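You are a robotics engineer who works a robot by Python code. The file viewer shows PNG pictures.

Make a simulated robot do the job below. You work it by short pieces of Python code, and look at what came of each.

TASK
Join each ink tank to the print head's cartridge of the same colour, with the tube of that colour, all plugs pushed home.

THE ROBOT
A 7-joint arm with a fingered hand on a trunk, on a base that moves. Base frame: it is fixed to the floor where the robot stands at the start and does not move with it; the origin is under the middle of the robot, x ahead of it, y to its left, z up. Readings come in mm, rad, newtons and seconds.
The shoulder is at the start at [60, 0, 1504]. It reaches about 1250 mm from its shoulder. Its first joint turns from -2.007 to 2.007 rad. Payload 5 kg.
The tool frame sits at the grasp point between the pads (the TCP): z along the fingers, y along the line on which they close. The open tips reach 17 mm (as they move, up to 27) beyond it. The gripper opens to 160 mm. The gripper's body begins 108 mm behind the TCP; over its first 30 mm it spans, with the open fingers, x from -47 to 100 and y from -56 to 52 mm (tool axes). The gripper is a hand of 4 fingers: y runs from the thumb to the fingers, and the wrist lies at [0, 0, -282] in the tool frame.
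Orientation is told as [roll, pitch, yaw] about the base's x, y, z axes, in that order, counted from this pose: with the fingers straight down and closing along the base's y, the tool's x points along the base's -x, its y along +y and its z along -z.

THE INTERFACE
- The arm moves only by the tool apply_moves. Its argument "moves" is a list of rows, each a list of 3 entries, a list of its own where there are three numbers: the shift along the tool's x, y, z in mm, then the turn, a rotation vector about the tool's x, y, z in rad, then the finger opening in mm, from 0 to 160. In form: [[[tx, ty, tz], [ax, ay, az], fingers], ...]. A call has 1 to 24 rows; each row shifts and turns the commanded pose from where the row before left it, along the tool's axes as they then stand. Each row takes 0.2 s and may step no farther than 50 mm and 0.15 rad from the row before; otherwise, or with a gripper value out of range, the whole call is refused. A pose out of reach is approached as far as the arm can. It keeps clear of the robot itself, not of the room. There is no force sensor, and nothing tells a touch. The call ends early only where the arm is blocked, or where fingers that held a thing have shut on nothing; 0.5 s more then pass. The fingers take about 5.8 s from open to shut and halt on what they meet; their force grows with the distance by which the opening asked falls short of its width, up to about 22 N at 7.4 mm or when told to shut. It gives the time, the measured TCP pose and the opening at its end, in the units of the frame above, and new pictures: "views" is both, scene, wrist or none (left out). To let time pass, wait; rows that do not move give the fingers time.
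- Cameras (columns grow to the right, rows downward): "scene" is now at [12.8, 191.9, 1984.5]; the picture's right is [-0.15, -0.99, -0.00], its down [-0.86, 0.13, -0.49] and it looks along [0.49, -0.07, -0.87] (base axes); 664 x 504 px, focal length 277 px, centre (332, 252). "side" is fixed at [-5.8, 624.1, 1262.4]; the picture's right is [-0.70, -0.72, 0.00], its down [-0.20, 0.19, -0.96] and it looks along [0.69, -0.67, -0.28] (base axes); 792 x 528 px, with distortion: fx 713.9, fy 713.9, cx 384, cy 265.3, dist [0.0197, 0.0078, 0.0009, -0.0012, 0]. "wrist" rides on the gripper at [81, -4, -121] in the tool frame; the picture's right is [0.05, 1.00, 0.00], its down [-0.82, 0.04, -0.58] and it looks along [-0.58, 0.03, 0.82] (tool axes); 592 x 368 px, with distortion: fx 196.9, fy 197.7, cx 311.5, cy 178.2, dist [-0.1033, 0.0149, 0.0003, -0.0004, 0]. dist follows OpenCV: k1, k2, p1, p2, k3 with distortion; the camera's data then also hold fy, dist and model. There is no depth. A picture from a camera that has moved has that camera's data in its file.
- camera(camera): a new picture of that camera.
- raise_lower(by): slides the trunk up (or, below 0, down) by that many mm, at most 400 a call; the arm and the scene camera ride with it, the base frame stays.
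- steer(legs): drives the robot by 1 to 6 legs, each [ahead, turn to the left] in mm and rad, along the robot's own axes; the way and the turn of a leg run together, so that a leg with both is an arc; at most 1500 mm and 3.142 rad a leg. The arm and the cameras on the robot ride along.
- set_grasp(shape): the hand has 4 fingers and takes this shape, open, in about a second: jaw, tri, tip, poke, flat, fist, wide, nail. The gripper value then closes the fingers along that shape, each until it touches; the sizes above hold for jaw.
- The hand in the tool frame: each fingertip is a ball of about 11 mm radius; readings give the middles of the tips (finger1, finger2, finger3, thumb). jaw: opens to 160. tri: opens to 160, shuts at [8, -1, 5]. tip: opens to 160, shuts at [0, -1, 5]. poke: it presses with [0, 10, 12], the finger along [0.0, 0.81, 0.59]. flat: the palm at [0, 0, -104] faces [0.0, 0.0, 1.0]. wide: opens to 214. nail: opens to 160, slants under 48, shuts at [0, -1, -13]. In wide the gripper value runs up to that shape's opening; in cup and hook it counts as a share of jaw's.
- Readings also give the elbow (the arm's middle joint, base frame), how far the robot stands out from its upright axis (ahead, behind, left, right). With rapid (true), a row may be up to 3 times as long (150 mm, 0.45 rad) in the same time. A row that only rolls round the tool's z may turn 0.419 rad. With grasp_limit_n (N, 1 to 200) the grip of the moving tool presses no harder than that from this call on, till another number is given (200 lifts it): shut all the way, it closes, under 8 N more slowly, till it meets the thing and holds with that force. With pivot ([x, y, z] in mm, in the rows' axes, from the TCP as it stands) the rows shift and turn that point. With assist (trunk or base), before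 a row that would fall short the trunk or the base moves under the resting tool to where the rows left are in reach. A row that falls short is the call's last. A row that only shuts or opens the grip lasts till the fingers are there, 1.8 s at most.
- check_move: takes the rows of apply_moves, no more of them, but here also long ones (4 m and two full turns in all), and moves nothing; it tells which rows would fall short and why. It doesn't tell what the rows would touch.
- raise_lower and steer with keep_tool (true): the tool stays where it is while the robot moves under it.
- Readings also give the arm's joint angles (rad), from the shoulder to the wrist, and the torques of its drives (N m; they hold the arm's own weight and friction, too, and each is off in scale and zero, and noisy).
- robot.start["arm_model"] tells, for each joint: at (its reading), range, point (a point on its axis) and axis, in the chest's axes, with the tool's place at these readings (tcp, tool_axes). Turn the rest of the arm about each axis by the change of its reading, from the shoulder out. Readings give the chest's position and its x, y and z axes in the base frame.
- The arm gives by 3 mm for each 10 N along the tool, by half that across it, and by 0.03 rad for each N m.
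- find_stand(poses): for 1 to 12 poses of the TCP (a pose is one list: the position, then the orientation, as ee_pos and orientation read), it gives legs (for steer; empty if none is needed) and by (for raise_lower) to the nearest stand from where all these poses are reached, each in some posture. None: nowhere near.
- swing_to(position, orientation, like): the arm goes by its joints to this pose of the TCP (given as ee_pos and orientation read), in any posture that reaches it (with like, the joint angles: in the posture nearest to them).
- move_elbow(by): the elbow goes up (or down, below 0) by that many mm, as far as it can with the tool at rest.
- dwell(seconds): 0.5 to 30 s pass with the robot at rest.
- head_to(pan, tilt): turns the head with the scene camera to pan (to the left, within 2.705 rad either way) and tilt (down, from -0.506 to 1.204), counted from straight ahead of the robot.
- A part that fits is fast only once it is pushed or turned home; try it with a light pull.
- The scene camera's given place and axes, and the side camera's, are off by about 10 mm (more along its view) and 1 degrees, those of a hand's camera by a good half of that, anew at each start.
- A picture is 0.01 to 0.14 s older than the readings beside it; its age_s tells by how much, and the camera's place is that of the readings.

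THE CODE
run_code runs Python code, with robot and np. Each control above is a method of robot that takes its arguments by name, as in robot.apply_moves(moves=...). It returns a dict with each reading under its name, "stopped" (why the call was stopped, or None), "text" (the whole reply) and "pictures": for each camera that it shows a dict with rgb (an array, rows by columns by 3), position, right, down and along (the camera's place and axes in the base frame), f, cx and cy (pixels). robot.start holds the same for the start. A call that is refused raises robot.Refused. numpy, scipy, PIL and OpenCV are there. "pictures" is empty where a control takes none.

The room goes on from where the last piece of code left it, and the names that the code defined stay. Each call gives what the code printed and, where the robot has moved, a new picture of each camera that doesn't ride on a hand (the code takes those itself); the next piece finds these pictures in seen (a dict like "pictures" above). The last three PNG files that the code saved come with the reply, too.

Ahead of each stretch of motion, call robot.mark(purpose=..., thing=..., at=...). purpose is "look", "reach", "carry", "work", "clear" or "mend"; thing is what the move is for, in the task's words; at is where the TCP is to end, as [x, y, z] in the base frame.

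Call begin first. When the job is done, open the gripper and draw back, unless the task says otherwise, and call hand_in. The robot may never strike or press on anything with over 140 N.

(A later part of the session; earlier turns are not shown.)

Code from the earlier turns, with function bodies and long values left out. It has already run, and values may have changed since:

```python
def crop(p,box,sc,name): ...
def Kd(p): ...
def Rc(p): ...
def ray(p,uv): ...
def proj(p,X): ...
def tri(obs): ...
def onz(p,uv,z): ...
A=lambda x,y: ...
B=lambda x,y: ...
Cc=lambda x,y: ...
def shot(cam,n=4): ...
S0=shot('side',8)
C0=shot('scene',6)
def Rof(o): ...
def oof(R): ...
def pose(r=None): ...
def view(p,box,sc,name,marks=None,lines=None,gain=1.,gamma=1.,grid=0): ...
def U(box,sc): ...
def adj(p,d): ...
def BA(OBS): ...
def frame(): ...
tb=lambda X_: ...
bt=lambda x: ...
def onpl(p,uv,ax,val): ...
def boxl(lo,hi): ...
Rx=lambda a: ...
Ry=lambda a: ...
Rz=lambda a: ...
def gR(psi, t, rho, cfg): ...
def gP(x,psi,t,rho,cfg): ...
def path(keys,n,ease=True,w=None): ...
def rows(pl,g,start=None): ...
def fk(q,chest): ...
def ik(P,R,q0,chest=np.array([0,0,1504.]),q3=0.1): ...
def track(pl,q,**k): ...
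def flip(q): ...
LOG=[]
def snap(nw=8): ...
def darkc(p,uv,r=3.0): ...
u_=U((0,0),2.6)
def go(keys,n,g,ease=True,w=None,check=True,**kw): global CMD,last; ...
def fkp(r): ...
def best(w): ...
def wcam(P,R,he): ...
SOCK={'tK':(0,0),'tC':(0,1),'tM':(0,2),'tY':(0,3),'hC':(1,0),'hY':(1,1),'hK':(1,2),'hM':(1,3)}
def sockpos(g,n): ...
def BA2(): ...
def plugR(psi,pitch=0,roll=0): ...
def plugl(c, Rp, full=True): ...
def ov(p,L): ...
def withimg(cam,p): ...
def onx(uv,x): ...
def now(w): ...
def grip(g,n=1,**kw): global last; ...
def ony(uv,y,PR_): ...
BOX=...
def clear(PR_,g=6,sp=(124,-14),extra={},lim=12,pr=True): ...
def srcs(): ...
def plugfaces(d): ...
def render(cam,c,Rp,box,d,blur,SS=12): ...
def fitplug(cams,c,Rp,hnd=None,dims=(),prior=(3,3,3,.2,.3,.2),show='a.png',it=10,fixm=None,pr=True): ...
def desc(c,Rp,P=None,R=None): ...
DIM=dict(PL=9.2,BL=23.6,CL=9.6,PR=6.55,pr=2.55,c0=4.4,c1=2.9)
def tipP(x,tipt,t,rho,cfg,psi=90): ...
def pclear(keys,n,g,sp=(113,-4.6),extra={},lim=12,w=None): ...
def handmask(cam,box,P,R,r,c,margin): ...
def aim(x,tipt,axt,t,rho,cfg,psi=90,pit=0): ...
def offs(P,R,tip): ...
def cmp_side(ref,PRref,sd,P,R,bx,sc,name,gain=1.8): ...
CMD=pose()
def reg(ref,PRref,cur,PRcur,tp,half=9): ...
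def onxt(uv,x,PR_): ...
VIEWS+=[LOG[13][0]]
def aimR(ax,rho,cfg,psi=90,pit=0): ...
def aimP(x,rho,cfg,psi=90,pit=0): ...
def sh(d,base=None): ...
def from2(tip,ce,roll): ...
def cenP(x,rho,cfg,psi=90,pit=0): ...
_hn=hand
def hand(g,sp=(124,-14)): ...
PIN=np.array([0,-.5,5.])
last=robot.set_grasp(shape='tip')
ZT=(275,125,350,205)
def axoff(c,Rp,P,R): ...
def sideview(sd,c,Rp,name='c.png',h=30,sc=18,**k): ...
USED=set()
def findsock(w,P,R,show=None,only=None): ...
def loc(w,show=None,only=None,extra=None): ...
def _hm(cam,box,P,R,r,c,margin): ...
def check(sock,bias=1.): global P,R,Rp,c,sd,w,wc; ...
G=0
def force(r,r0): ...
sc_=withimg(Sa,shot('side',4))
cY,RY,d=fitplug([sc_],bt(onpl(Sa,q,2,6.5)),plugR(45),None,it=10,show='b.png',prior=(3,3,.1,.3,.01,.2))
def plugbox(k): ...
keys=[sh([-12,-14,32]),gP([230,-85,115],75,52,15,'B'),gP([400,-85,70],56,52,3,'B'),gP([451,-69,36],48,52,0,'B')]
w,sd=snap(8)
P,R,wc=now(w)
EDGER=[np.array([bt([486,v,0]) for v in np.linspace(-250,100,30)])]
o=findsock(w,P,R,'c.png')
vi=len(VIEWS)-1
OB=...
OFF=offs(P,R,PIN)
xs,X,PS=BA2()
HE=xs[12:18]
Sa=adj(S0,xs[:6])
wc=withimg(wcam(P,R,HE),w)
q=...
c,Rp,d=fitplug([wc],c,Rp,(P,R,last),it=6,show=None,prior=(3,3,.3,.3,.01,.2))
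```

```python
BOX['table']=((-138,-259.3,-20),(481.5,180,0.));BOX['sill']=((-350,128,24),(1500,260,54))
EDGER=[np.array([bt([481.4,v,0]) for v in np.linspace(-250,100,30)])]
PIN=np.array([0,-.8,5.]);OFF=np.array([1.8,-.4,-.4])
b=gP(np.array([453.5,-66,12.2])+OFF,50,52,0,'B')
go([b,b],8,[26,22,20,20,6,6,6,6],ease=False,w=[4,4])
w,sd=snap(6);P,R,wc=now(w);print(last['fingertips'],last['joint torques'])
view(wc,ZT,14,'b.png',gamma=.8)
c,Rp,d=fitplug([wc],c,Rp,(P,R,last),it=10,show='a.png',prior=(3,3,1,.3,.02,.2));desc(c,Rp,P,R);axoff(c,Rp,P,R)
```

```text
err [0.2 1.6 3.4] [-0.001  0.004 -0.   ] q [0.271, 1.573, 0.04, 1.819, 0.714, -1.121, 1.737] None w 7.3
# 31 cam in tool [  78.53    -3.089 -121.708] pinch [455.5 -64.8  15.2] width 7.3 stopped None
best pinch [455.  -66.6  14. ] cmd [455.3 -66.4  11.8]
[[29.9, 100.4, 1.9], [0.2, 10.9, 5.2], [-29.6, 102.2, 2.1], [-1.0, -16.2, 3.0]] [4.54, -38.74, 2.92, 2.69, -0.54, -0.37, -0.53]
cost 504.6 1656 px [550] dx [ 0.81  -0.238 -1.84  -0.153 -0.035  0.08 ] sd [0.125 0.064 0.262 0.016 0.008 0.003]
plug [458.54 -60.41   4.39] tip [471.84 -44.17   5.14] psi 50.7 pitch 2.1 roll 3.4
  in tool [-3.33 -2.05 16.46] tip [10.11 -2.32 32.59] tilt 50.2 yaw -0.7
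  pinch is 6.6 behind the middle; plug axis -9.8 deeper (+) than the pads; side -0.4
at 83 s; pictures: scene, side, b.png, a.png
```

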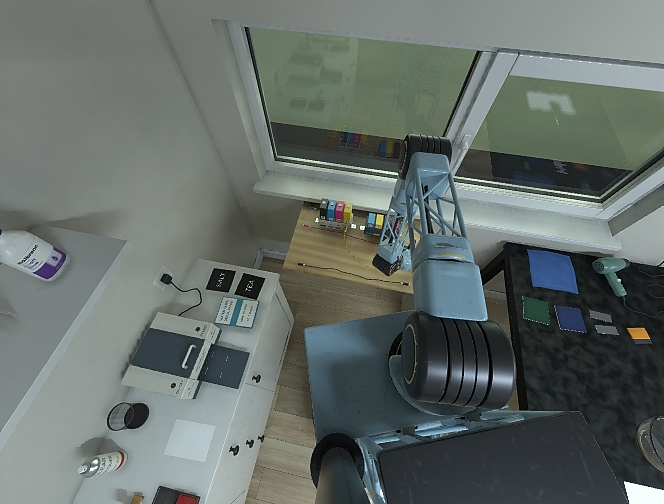

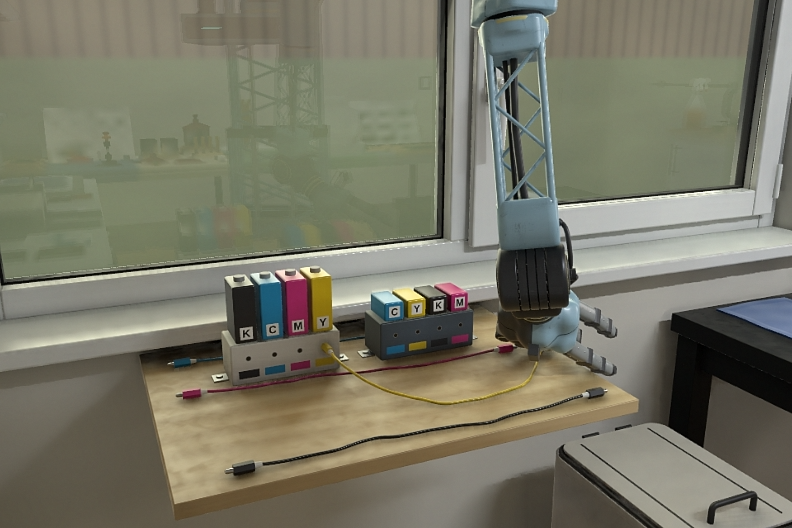

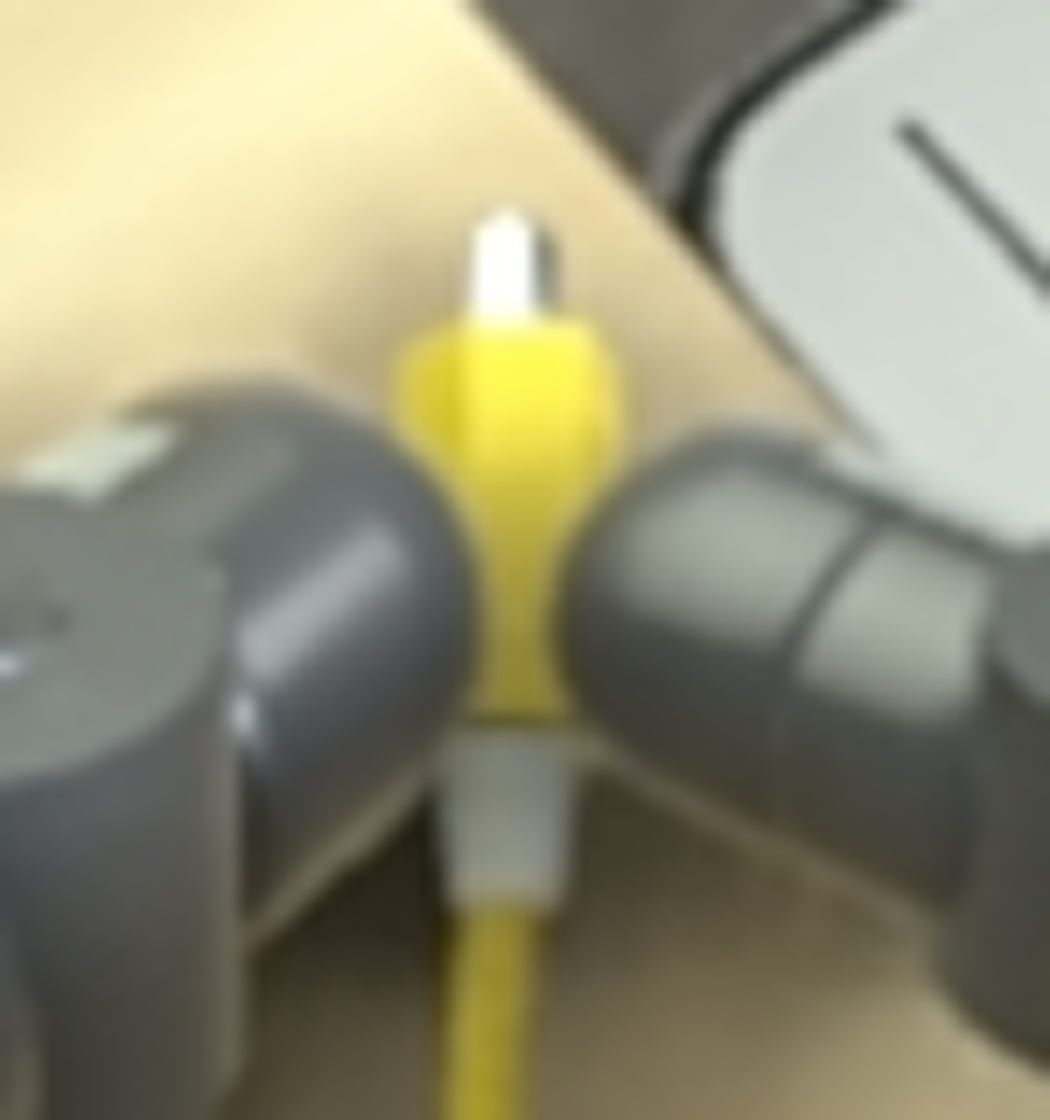

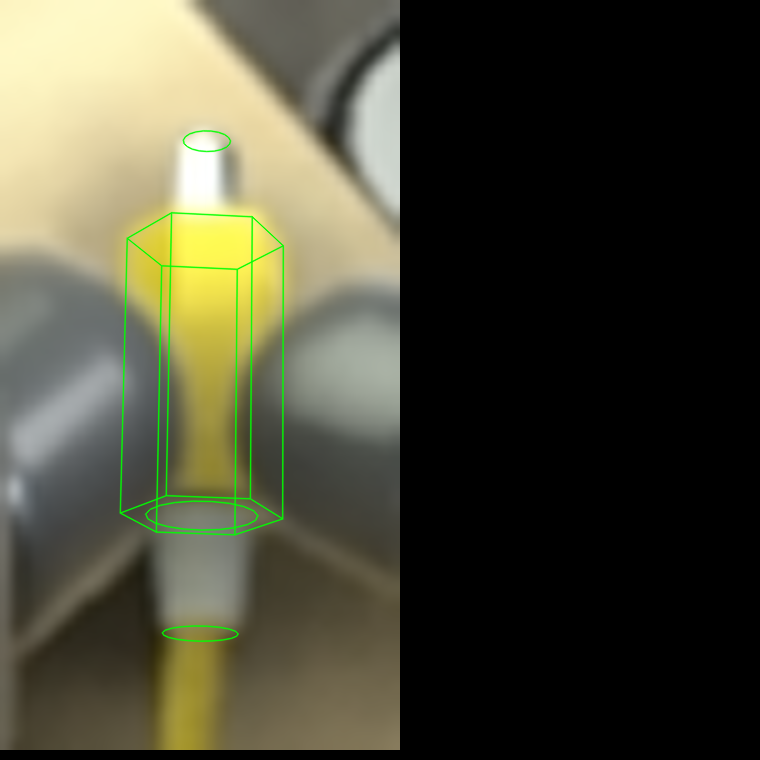

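```python
import inspect
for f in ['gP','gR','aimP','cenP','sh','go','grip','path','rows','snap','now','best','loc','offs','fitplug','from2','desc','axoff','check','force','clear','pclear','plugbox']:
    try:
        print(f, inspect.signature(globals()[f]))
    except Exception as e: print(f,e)
print(BOX)
print(tb(CMD[0]), CMD)
print(last['text'])
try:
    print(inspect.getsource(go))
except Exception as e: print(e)
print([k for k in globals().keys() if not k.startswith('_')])
```

```text
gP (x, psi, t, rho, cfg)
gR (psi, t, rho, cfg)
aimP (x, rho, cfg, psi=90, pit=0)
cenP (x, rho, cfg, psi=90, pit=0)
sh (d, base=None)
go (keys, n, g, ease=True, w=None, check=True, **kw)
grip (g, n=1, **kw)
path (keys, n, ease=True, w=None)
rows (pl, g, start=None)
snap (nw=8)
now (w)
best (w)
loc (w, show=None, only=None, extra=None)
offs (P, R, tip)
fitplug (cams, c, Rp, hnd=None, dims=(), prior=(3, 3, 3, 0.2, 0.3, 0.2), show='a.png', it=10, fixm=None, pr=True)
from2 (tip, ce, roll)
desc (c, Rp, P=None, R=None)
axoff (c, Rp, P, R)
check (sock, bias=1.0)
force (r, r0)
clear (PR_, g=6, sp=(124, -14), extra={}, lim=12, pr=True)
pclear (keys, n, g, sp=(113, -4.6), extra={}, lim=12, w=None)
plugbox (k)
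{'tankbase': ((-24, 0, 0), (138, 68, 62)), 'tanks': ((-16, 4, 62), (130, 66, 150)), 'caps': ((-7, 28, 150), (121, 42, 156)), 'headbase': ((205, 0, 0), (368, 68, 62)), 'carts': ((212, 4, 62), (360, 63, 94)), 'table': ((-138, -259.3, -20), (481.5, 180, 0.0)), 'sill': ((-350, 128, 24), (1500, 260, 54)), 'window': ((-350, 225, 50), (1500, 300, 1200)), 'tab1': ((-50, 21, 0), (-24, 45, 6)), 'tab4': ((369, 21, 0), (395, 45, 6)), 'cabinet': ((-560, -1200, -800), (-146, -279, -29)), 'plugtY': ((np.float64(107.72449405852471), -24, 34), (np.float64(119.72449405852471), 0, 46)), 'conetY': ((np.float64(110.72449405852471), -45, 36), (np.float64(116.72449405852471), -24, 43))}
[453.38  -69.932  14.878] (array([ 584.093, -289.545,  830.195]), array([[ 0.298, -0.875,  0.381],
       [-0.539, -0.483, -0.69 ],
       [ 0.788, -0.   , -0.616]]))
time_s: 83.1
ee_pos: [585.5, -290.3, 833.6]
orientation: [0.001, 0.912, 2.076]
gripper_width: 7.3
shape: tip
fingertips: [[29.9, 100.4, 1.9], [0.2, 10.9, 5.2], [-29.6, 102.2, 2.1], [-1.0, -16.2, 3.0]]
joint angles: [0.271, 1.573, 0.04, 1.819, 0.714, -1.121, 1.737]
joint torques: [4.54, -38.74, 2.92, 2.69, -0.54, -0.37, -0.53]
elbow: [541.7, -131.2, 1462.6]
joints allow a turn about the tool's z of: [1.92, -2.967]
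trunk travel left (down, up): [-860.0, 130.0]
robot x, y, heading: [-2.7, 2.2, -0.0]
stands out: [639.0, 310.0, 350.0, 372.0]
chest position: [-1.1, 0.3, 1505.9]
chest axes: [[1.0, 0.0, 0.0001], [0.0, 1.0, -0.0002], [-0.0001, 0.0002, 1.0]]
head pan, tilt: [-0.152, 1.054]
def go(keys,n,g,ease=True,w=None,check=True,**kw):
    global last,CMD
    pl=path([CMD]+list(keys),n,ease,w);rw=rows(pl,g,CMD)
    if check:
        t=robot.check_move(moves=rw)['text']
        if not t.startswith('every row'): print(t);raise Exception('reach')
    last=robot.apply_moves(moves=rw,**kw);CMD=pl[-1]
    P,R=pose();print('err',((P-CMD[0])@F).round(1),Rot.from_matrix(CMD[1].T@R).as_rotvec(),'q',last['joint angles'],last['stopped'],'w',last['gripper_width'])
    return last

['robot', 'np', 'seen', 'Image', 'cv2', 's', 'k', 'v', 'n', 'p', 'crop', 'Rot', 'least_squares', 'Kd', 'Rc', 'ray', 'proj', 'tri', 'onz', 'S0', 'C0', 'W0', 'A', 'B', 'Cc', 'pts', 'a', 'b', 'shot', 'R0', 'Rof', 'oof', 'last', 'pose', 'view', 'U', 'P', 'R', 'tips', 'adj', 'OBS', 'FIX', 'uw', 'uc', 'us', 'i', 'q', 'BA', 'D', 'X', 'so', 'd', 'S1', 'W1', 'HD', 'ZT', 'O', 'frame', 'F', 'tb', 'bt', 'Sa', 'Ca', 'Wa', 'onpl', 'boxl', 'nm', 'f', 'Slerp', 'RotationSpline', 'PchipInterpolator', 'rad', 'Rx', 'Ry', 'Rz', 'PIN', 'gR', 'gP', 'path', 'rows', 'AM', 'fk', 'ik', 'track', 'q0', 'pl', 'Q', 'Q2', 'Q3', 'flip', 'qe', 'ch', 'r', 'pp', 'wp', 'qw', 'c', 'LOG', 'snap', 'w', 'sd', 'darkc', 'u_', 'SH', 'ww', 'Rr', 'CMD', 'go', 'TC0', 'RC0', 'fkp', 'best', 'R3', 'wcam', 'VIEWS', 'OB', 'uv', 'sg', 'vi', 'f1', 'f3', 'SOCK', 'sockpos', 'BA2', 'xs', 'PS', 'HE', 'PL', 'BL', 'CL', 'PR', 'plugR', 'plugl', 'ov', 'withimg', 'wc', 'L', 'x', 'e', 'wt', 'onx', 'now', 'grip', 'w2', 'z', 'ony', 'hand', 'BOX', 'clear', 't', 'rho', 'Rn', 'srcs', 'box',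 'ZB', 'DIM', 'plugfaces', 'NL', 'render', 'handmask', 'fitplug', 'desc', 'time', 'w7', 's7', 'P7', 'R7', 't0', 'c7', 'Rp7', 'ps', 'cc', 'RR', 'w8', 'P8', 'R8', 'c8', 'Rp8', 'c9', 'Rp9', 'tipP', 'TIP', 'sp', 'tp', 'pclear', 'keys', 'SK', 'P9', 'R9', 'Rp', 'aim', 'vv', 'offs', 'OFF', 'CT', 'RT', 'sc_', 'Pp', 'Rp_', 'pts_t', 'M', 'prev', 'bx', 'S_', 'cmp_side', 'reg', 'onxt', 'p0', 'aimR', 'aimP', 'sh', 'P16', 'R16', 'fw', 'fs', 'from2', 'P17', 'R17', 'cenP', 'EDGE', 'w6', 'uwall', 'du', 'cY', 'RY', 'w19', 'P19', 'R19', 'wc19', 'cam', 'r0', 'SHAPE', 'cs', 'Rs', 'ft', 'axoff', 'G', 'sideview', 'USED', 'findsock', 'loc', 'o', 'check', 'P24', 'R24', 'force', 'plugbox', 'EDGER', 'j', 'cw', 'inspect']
at 83 s; pictures: none, as the robot has not moved
```

```python
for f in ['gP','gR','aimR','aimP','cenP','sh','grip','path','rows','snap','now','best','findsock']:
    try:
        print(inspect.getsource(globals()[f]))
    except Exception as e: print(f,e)
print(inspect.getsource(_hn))
w,sd=snap(8);P,R,wc=now(w)
view(wc,(0,0,592,368),2.6,'a.png',gamma=.8)
view(withimg(Sa,sd),(0,0,792,528),2,'b.png',gamma=.8)
sc_=shot('scene',4);view(sc_,(150,80,560,380),3.5,'c.png',gamma=.8)
```

```text
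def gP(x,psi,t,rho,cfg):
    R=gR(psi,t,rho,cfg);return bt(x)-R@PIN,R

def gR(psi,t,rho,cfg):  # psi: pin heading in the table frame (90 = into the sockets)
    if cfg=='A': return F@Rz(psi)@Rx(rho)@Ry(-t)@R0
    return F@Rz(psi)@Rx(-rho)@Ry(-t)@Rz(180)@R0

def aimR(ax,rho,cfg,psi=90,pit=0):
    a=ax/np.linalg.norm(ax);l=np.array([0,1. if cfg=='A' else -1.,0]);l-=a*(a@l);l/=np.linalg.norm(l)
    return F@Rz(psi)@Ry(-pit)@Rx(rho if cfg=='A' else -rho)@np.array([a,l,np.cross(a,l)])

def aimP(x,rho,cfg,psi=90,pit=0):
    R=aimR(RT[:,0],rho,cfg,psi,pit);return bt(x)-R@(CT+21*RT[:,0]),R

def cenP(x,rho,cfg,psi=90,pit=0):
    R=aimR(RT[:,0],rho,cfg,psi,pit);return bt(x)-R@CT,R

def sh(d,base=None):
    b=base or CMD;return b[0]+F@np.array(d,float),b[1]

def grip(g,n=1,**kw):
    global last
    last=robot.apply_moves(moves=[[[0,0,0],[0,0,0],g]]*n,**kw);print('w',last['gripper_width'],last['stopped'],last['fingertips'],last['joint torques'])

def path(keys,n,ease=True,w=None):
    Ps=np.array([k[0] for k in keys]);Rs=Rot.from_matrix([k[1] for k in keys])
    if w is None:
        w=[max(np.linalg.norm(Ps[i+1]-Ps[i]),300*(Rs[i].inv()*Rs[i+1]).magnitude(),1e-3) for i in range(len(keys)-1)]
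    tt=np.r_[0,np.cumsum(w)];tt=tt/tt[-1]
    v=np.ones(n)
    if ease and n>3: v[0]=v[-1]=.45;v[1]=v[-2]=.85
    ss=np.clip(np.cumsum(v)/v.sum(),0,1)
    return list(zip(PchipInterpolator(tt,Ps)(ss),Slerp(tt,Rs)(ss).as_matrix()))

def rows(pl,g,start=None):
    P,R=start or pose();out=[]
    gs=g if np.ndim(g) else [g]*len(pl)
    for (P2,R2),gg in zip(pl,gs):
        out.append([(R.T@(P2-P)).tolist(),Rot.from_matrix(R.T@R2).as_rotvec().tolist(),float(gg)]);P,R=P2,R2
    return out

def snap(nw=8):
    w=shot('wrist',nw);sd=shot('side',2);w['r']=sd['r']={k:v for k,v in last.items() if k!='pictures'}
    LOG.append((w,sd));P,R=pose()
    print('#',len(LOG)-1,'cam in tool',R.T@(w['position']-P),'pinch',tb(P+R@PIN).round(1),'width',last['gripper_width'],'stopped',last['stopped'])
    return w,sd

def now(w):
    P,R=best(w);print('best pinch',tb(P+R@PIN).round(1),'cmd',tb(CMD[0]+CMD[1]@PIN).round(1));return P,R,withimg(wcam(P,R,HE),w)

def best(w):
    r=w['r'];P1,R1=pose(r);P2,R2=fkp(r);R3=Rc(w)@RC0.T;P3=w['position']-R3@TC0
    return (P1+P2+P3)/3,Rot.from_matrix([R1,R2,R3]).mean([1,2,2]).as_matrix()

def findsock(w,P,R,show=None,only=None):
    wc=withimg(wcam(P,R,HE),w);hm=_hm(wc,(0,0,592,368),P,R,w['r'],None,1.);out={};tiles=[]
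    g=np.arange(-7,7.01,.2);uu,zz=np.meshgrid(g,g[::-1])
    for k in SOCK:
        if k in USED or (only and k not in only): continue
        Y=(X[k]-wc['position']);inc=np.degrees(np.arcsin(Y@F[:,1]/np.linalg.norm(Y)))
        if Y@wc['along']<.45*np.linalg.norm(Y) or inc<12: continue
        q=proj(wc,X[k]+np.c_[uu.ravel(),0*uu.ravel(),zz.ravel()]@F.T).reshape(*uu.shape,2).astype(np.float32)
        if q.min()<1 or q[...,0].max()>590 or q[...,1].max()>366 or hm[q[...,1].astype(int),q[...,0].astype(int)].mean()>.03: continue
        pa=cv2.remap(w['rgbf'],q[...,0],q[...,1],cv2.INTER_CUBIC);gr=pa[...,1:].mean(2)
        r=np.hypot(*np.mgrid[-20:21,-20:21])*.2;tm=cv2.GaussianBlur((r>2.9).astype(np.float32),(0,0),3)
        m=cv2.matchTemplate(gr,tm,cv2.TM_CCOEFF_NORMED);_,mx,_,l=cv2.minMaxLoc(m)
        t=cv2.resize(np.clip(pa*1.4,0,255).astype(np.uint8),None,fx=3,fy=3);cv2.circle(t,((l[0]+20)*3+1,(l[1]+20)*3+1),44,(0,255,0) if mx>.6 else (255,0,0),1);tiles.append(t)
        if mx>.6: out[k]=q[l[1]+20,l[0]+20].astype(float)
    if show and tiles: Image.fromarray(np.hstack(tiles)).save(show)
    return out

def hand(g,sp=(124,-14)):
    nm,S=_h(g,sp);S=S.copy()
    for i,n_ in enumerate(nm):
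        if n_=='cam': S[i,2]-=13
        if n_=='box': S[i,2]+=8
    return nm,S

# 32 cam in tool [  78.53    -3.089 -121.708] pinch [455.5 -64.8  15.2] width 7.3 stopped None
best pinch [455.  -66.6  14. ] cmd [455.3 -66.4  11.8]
at 83 s; pictures: a.png, b.png, c.png
```

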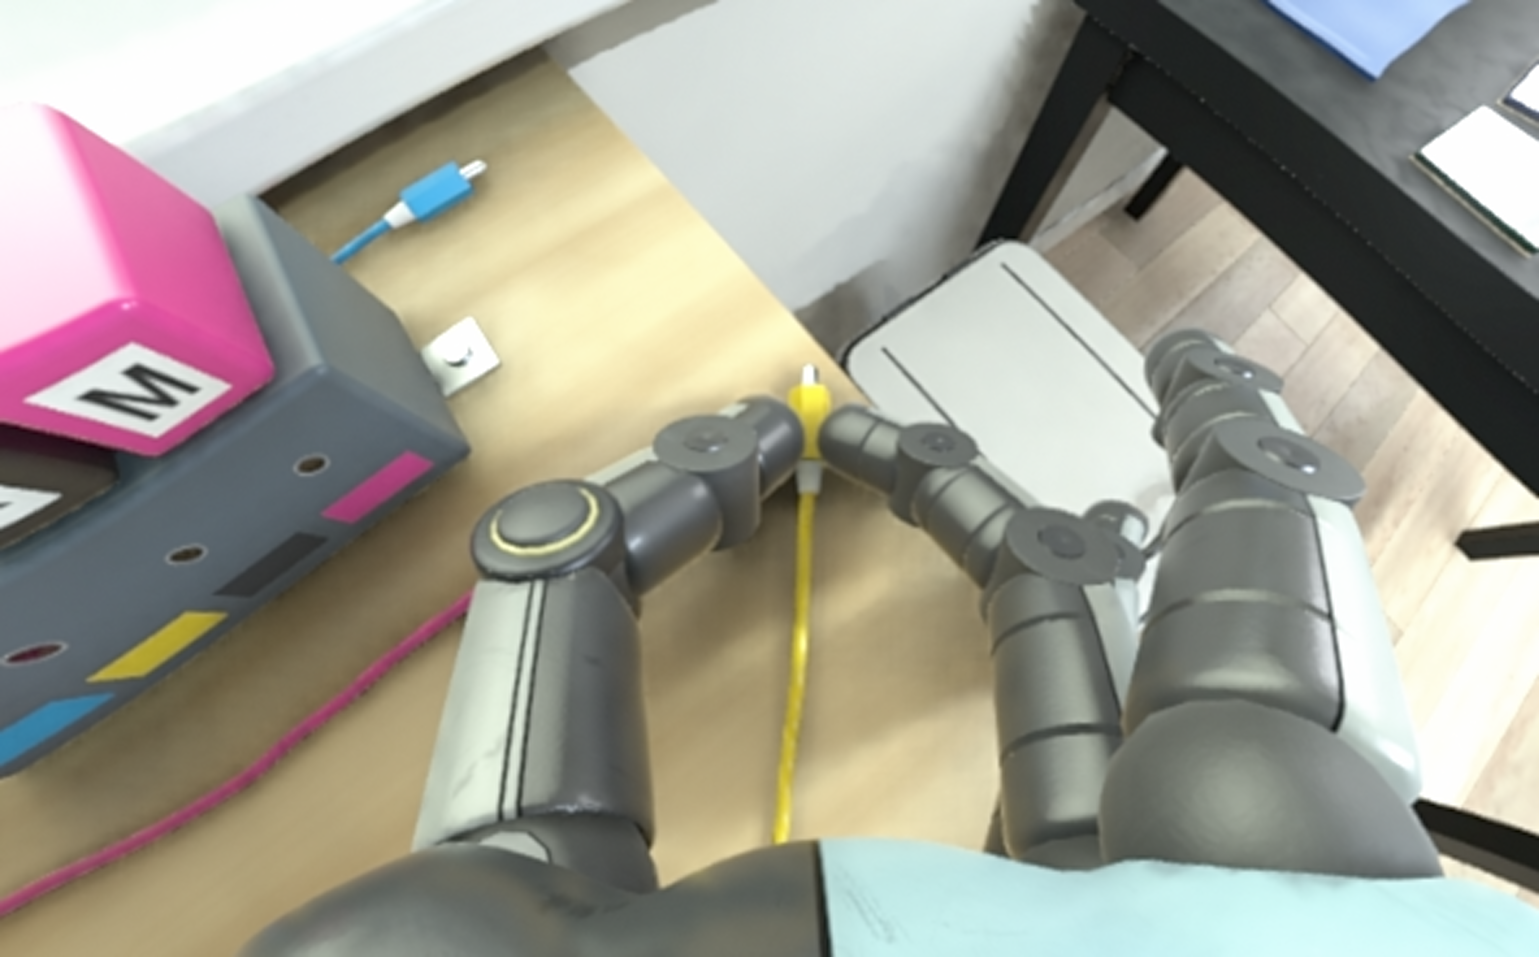

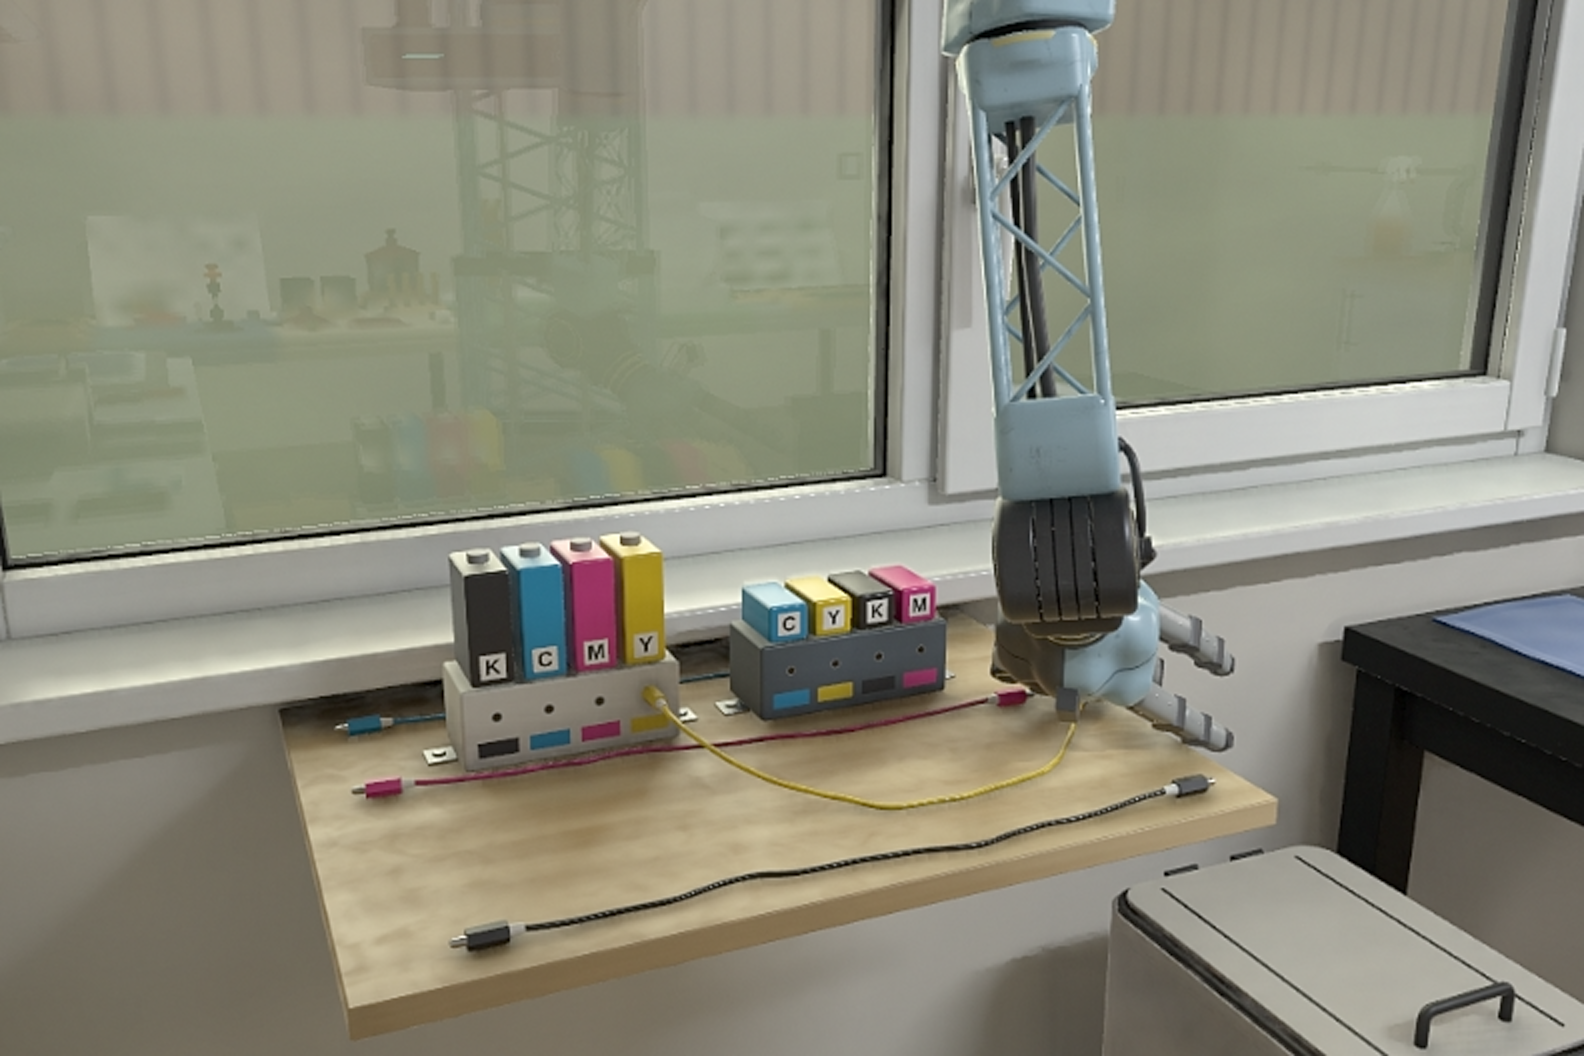

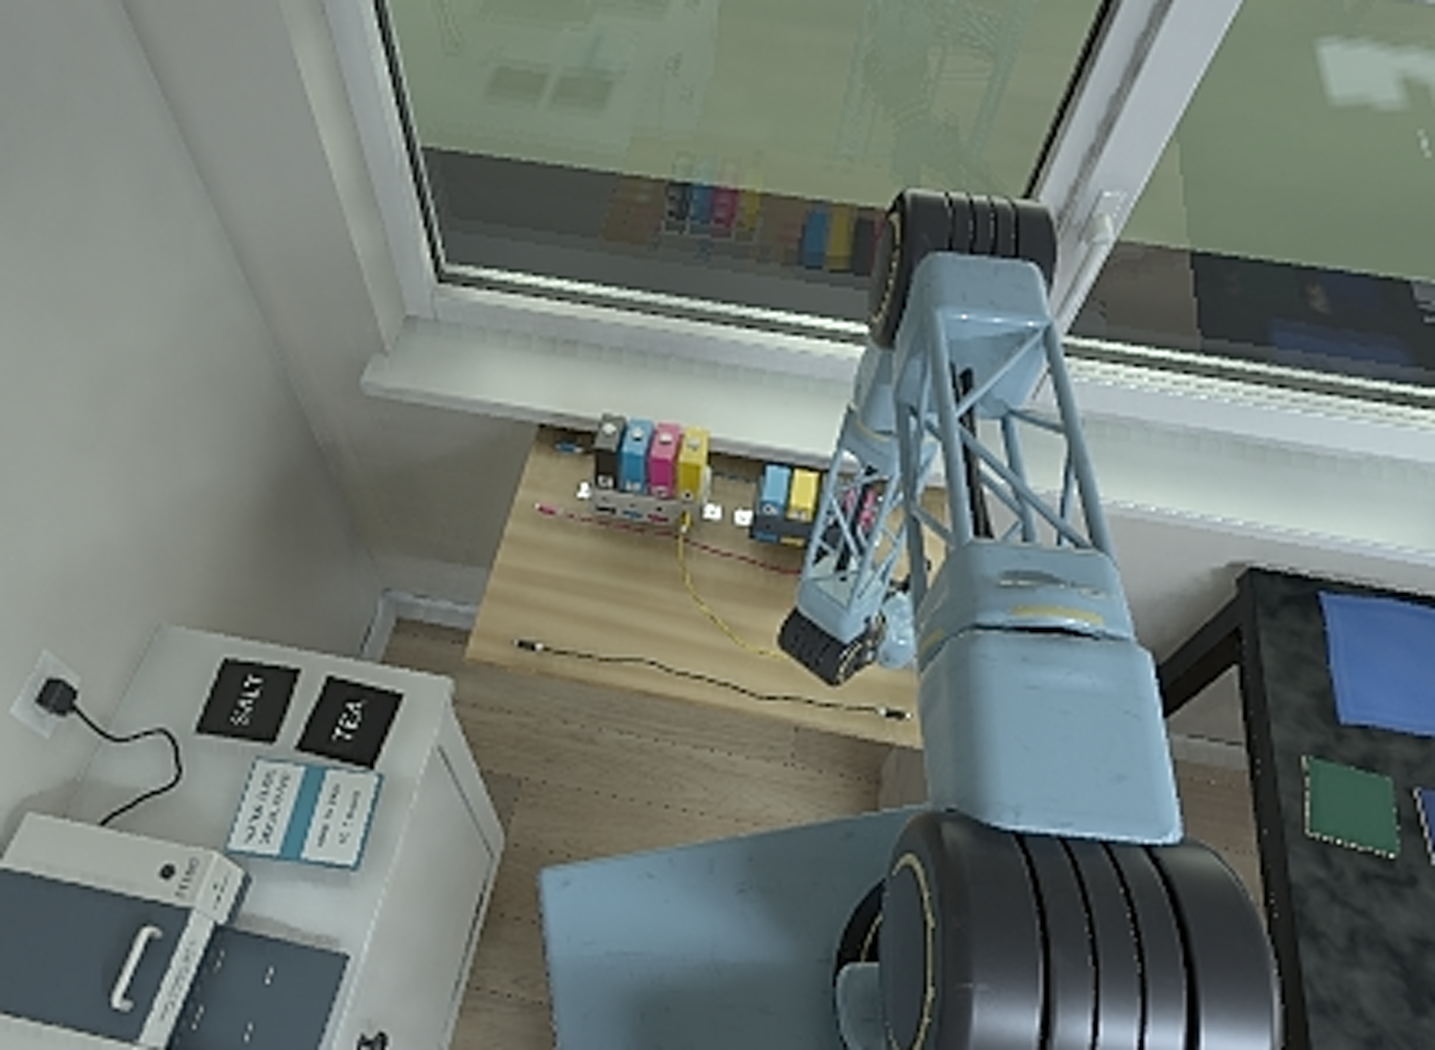

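```python
G=gP([481,-80,12.0],75,52,0,'B')
pclear([G],8,6,sp=(100,2))
robot.mark(purpose='carry',thing='yellow tube, plug for the print head',at=G[0].tolist())
go([G],8,6)
w,sd=snap(8);P,R,wc=now(w);print(last['fingertips'])
view(wc,(240,100,400,230),9,'a.png',gamma=.8,lines=ov(wc,[bt(np.array([[481.4,v,0] for v in np.linspace(-250,100,30)]))]))
print(ZT)
```

```text
{'f2-table': (0.2, 0), 'th-table': (-0.6, 0), 'f3-table': (2.2, 0)}
err [-2.1  0.6  2.8] [0.001 0.004 0.002] q [0.302, 1.609, -0.152, 1.925, 0.175, -1.257, 1.848] None w 7.9
# 33 cam in tool [  79.799   -2.943 -120.546] pinch [478.9 -79.4  14.8] width 7.9 stopped None
best pinch [479.1 -79.7  14.1] cmd [481. -80.  12.]
[[29.0, 97.9, 3.3], [0.2, 10.9, 5.2], [-29.7, 98.6, 2.5], [-0.8, -17.3, 4.0]]
(275, 125, 350, 205)
at 85 s; pictures: scene, side, a.png
```

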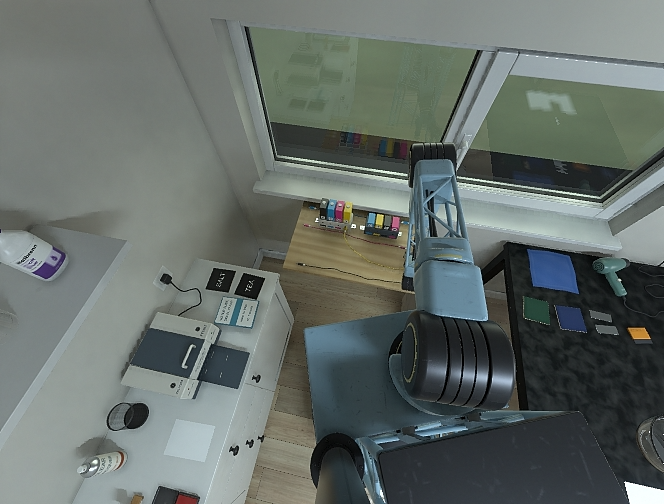

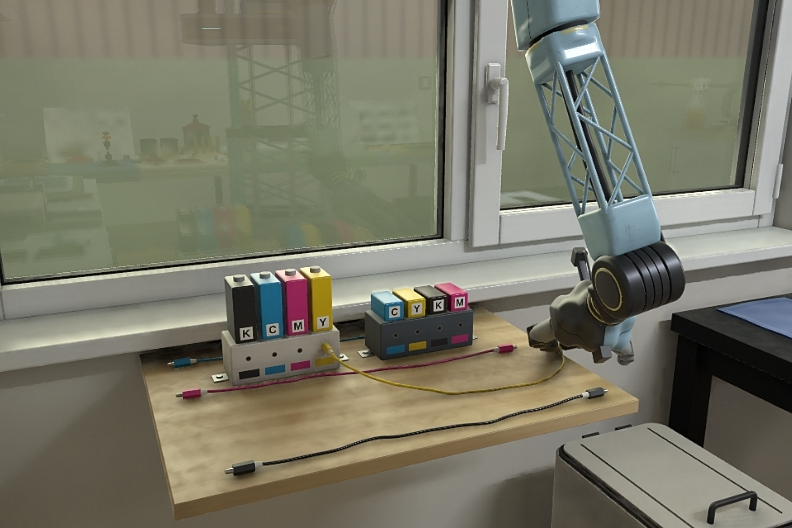

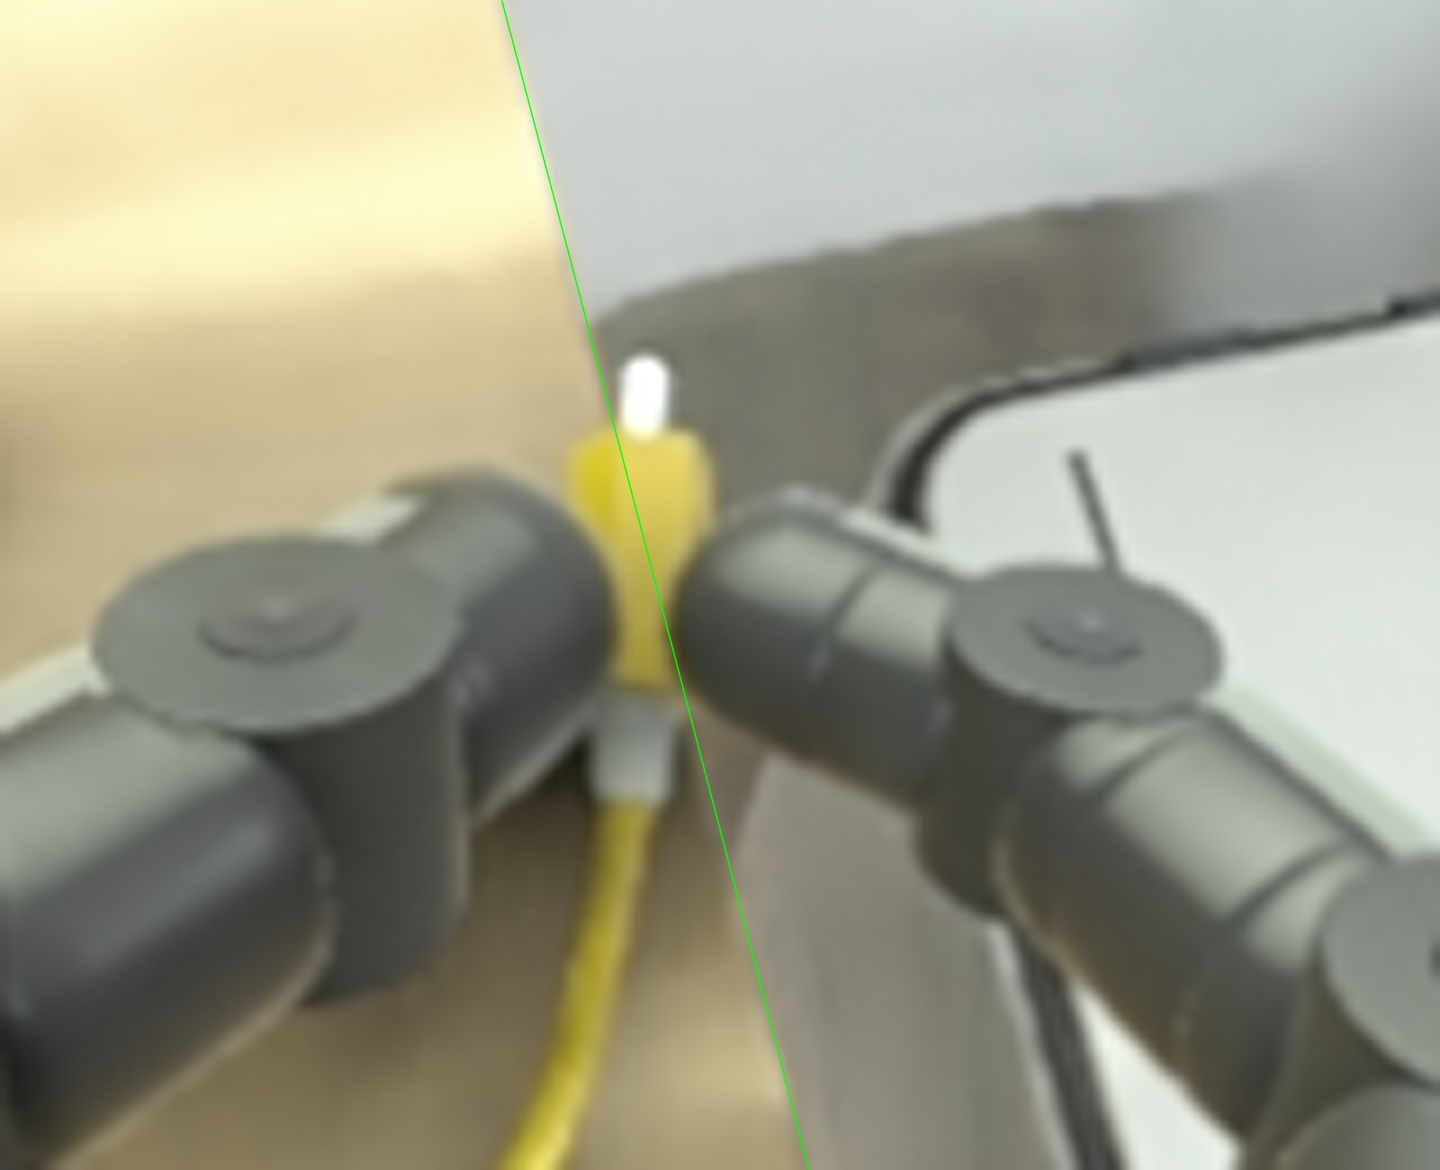

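```python
c,Rp,d=fitplug([wc],bt([480,-73,5.9]),plugR(75,0,0),(P,R,last),it=10,show='a.png',prior=(3,3,.3,.3,.02,.2));desc(c,Rp,P,R);axoff(c,Rp,P,R)
print(DIM)
ax=tb(c-6.6*Rp[:,0]);print('axis at pinch',ax)
for rho in(-28,-31,-34):
    for g in (11,15): print(rho,g,end=' ');clear(gP(ax,75,52,rho,'B'),g,sp=(110,-3))
```

```text
cost 601.1 1788 px [594] dx [ 0.062  0.803  0.055  0.204 -0.025 -0.01 ] sd [0.112 0.036 0.233 0.014 0.008 0.003]
plug [479.24 -72.73   5.95] tip [484.93 -52.52   6.45] psi 74.3 pitch 1.4 roll 11.7
  in tool [-2.32 -2.45 15.31] tip [10.91 -2.24 31.61] tilt 50.9 yaw 0.6
  pinch is 6.5 behind the middle; plug axis -8.2 deeper (+) than the pads; side -0.2
{'PL': 9.2, 'BL': 23.6, 'CL': 9.6, 'PR': 6.55, 'pr': 2.55, 'c0': 4.4, 'c1': 2.9}
axis at pinch [477.451 -79.083   5.799]
-28 11 {'f2-table': -0.4, 'th-table': 1.7}
-28 15 {'f2-table': 1.3, 'th-table': 2.6}
-31 11 {'f2-table': -0.8, 'th-table': 2.4}
-31 15 {'f2-table': 0.8, 'th-table': 3.5}
-34 11 {'f2-table': -1.3, 'th-table': 3.2}
-34 15 {'f2-table': 0.3, 'th-table': 4.3}
at 85 s; pictures: a.png
```

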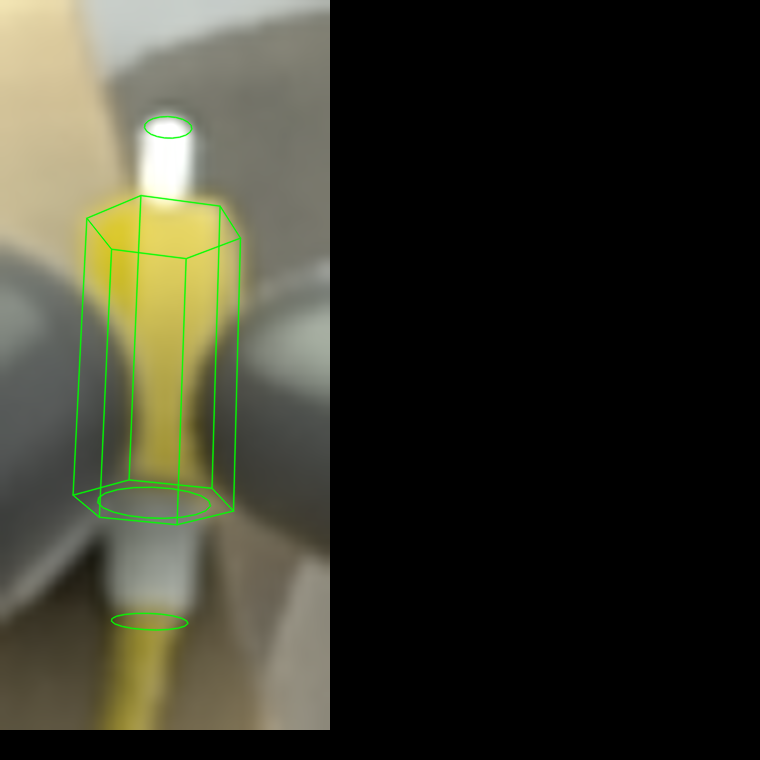

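```python
G=gP([480.2,-79.6,5.6],75,52,-32,'B')
K=[gP([482,-80.2,10.3],75,52,-14,'B'),G]
pclear(K,8,15,sp=(110,-3))
robot.mark(purpose='reach',thing='yellow tube, plug for the print head',at=G[0].tolist())
go(K,8,15.5)
w,sd=snap(8);P,R,wc=now(w);print(last['fingertips'])
view(wc,(240,100,400,230),9,'b.png',gamma=.8,lines=ov(wc,[bt(np.array([[481.4,v,0] for v in np.linspace(-250,100,30)]))]))
c,Rp,d=fitplug([wc],c,plugR(74,0,0),(P,R,last),it=10,show='a.png',prior=(3,3,.3,.3,.02,.2));desc(c,Rp,P,R);axoff(c,Rp,P,R)
```

```text
{'f2-table': (3.4, 7), 'th-table': (0.2, 0)}
err [-1.   0.6  0.1] [-0.001  0.001 -0.001] q [0.564, 1.676, -0.143, 1.847, -0.339, -1.426, 2.251] None w 15.4
# 34 cam in tool [  79.832   -2.27  -121.995] pinch [479.2 -79.    5.7] width 15.4 stopped None
best pinch [479.1 -80.3   5.1] cmd [480.2 -79.6   5.6]
[[30.0, 124.5, -14.5], [-0.1, 18.2, 6.3], [-29.3, 123.6, -15.4], [0.0, -21.1, 4.0]]
cost 1274.6 2727 px [907] dx [ 2.385 -4.376  0.025 -0.35   0.086 -0.472] sd [0.116 0.131 0.221 0.011 0.01  0.01 ]
plug [484.1  -71.65   5.98] tip [498.52 -56.38   5.97] psi 46.6 pitch -0.0 roll -20.5
  in tool [ 7.6   0.91 11.3 ] tip [23.12  9.36 22.65] tilt 32.7 yaw 23.7
  pinch is 9.5 behind the middle; plug axis -0.5 deeper (+) than the pads; side 1.4
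at 88 s; pictures: scene, side, b.png, a.png
```

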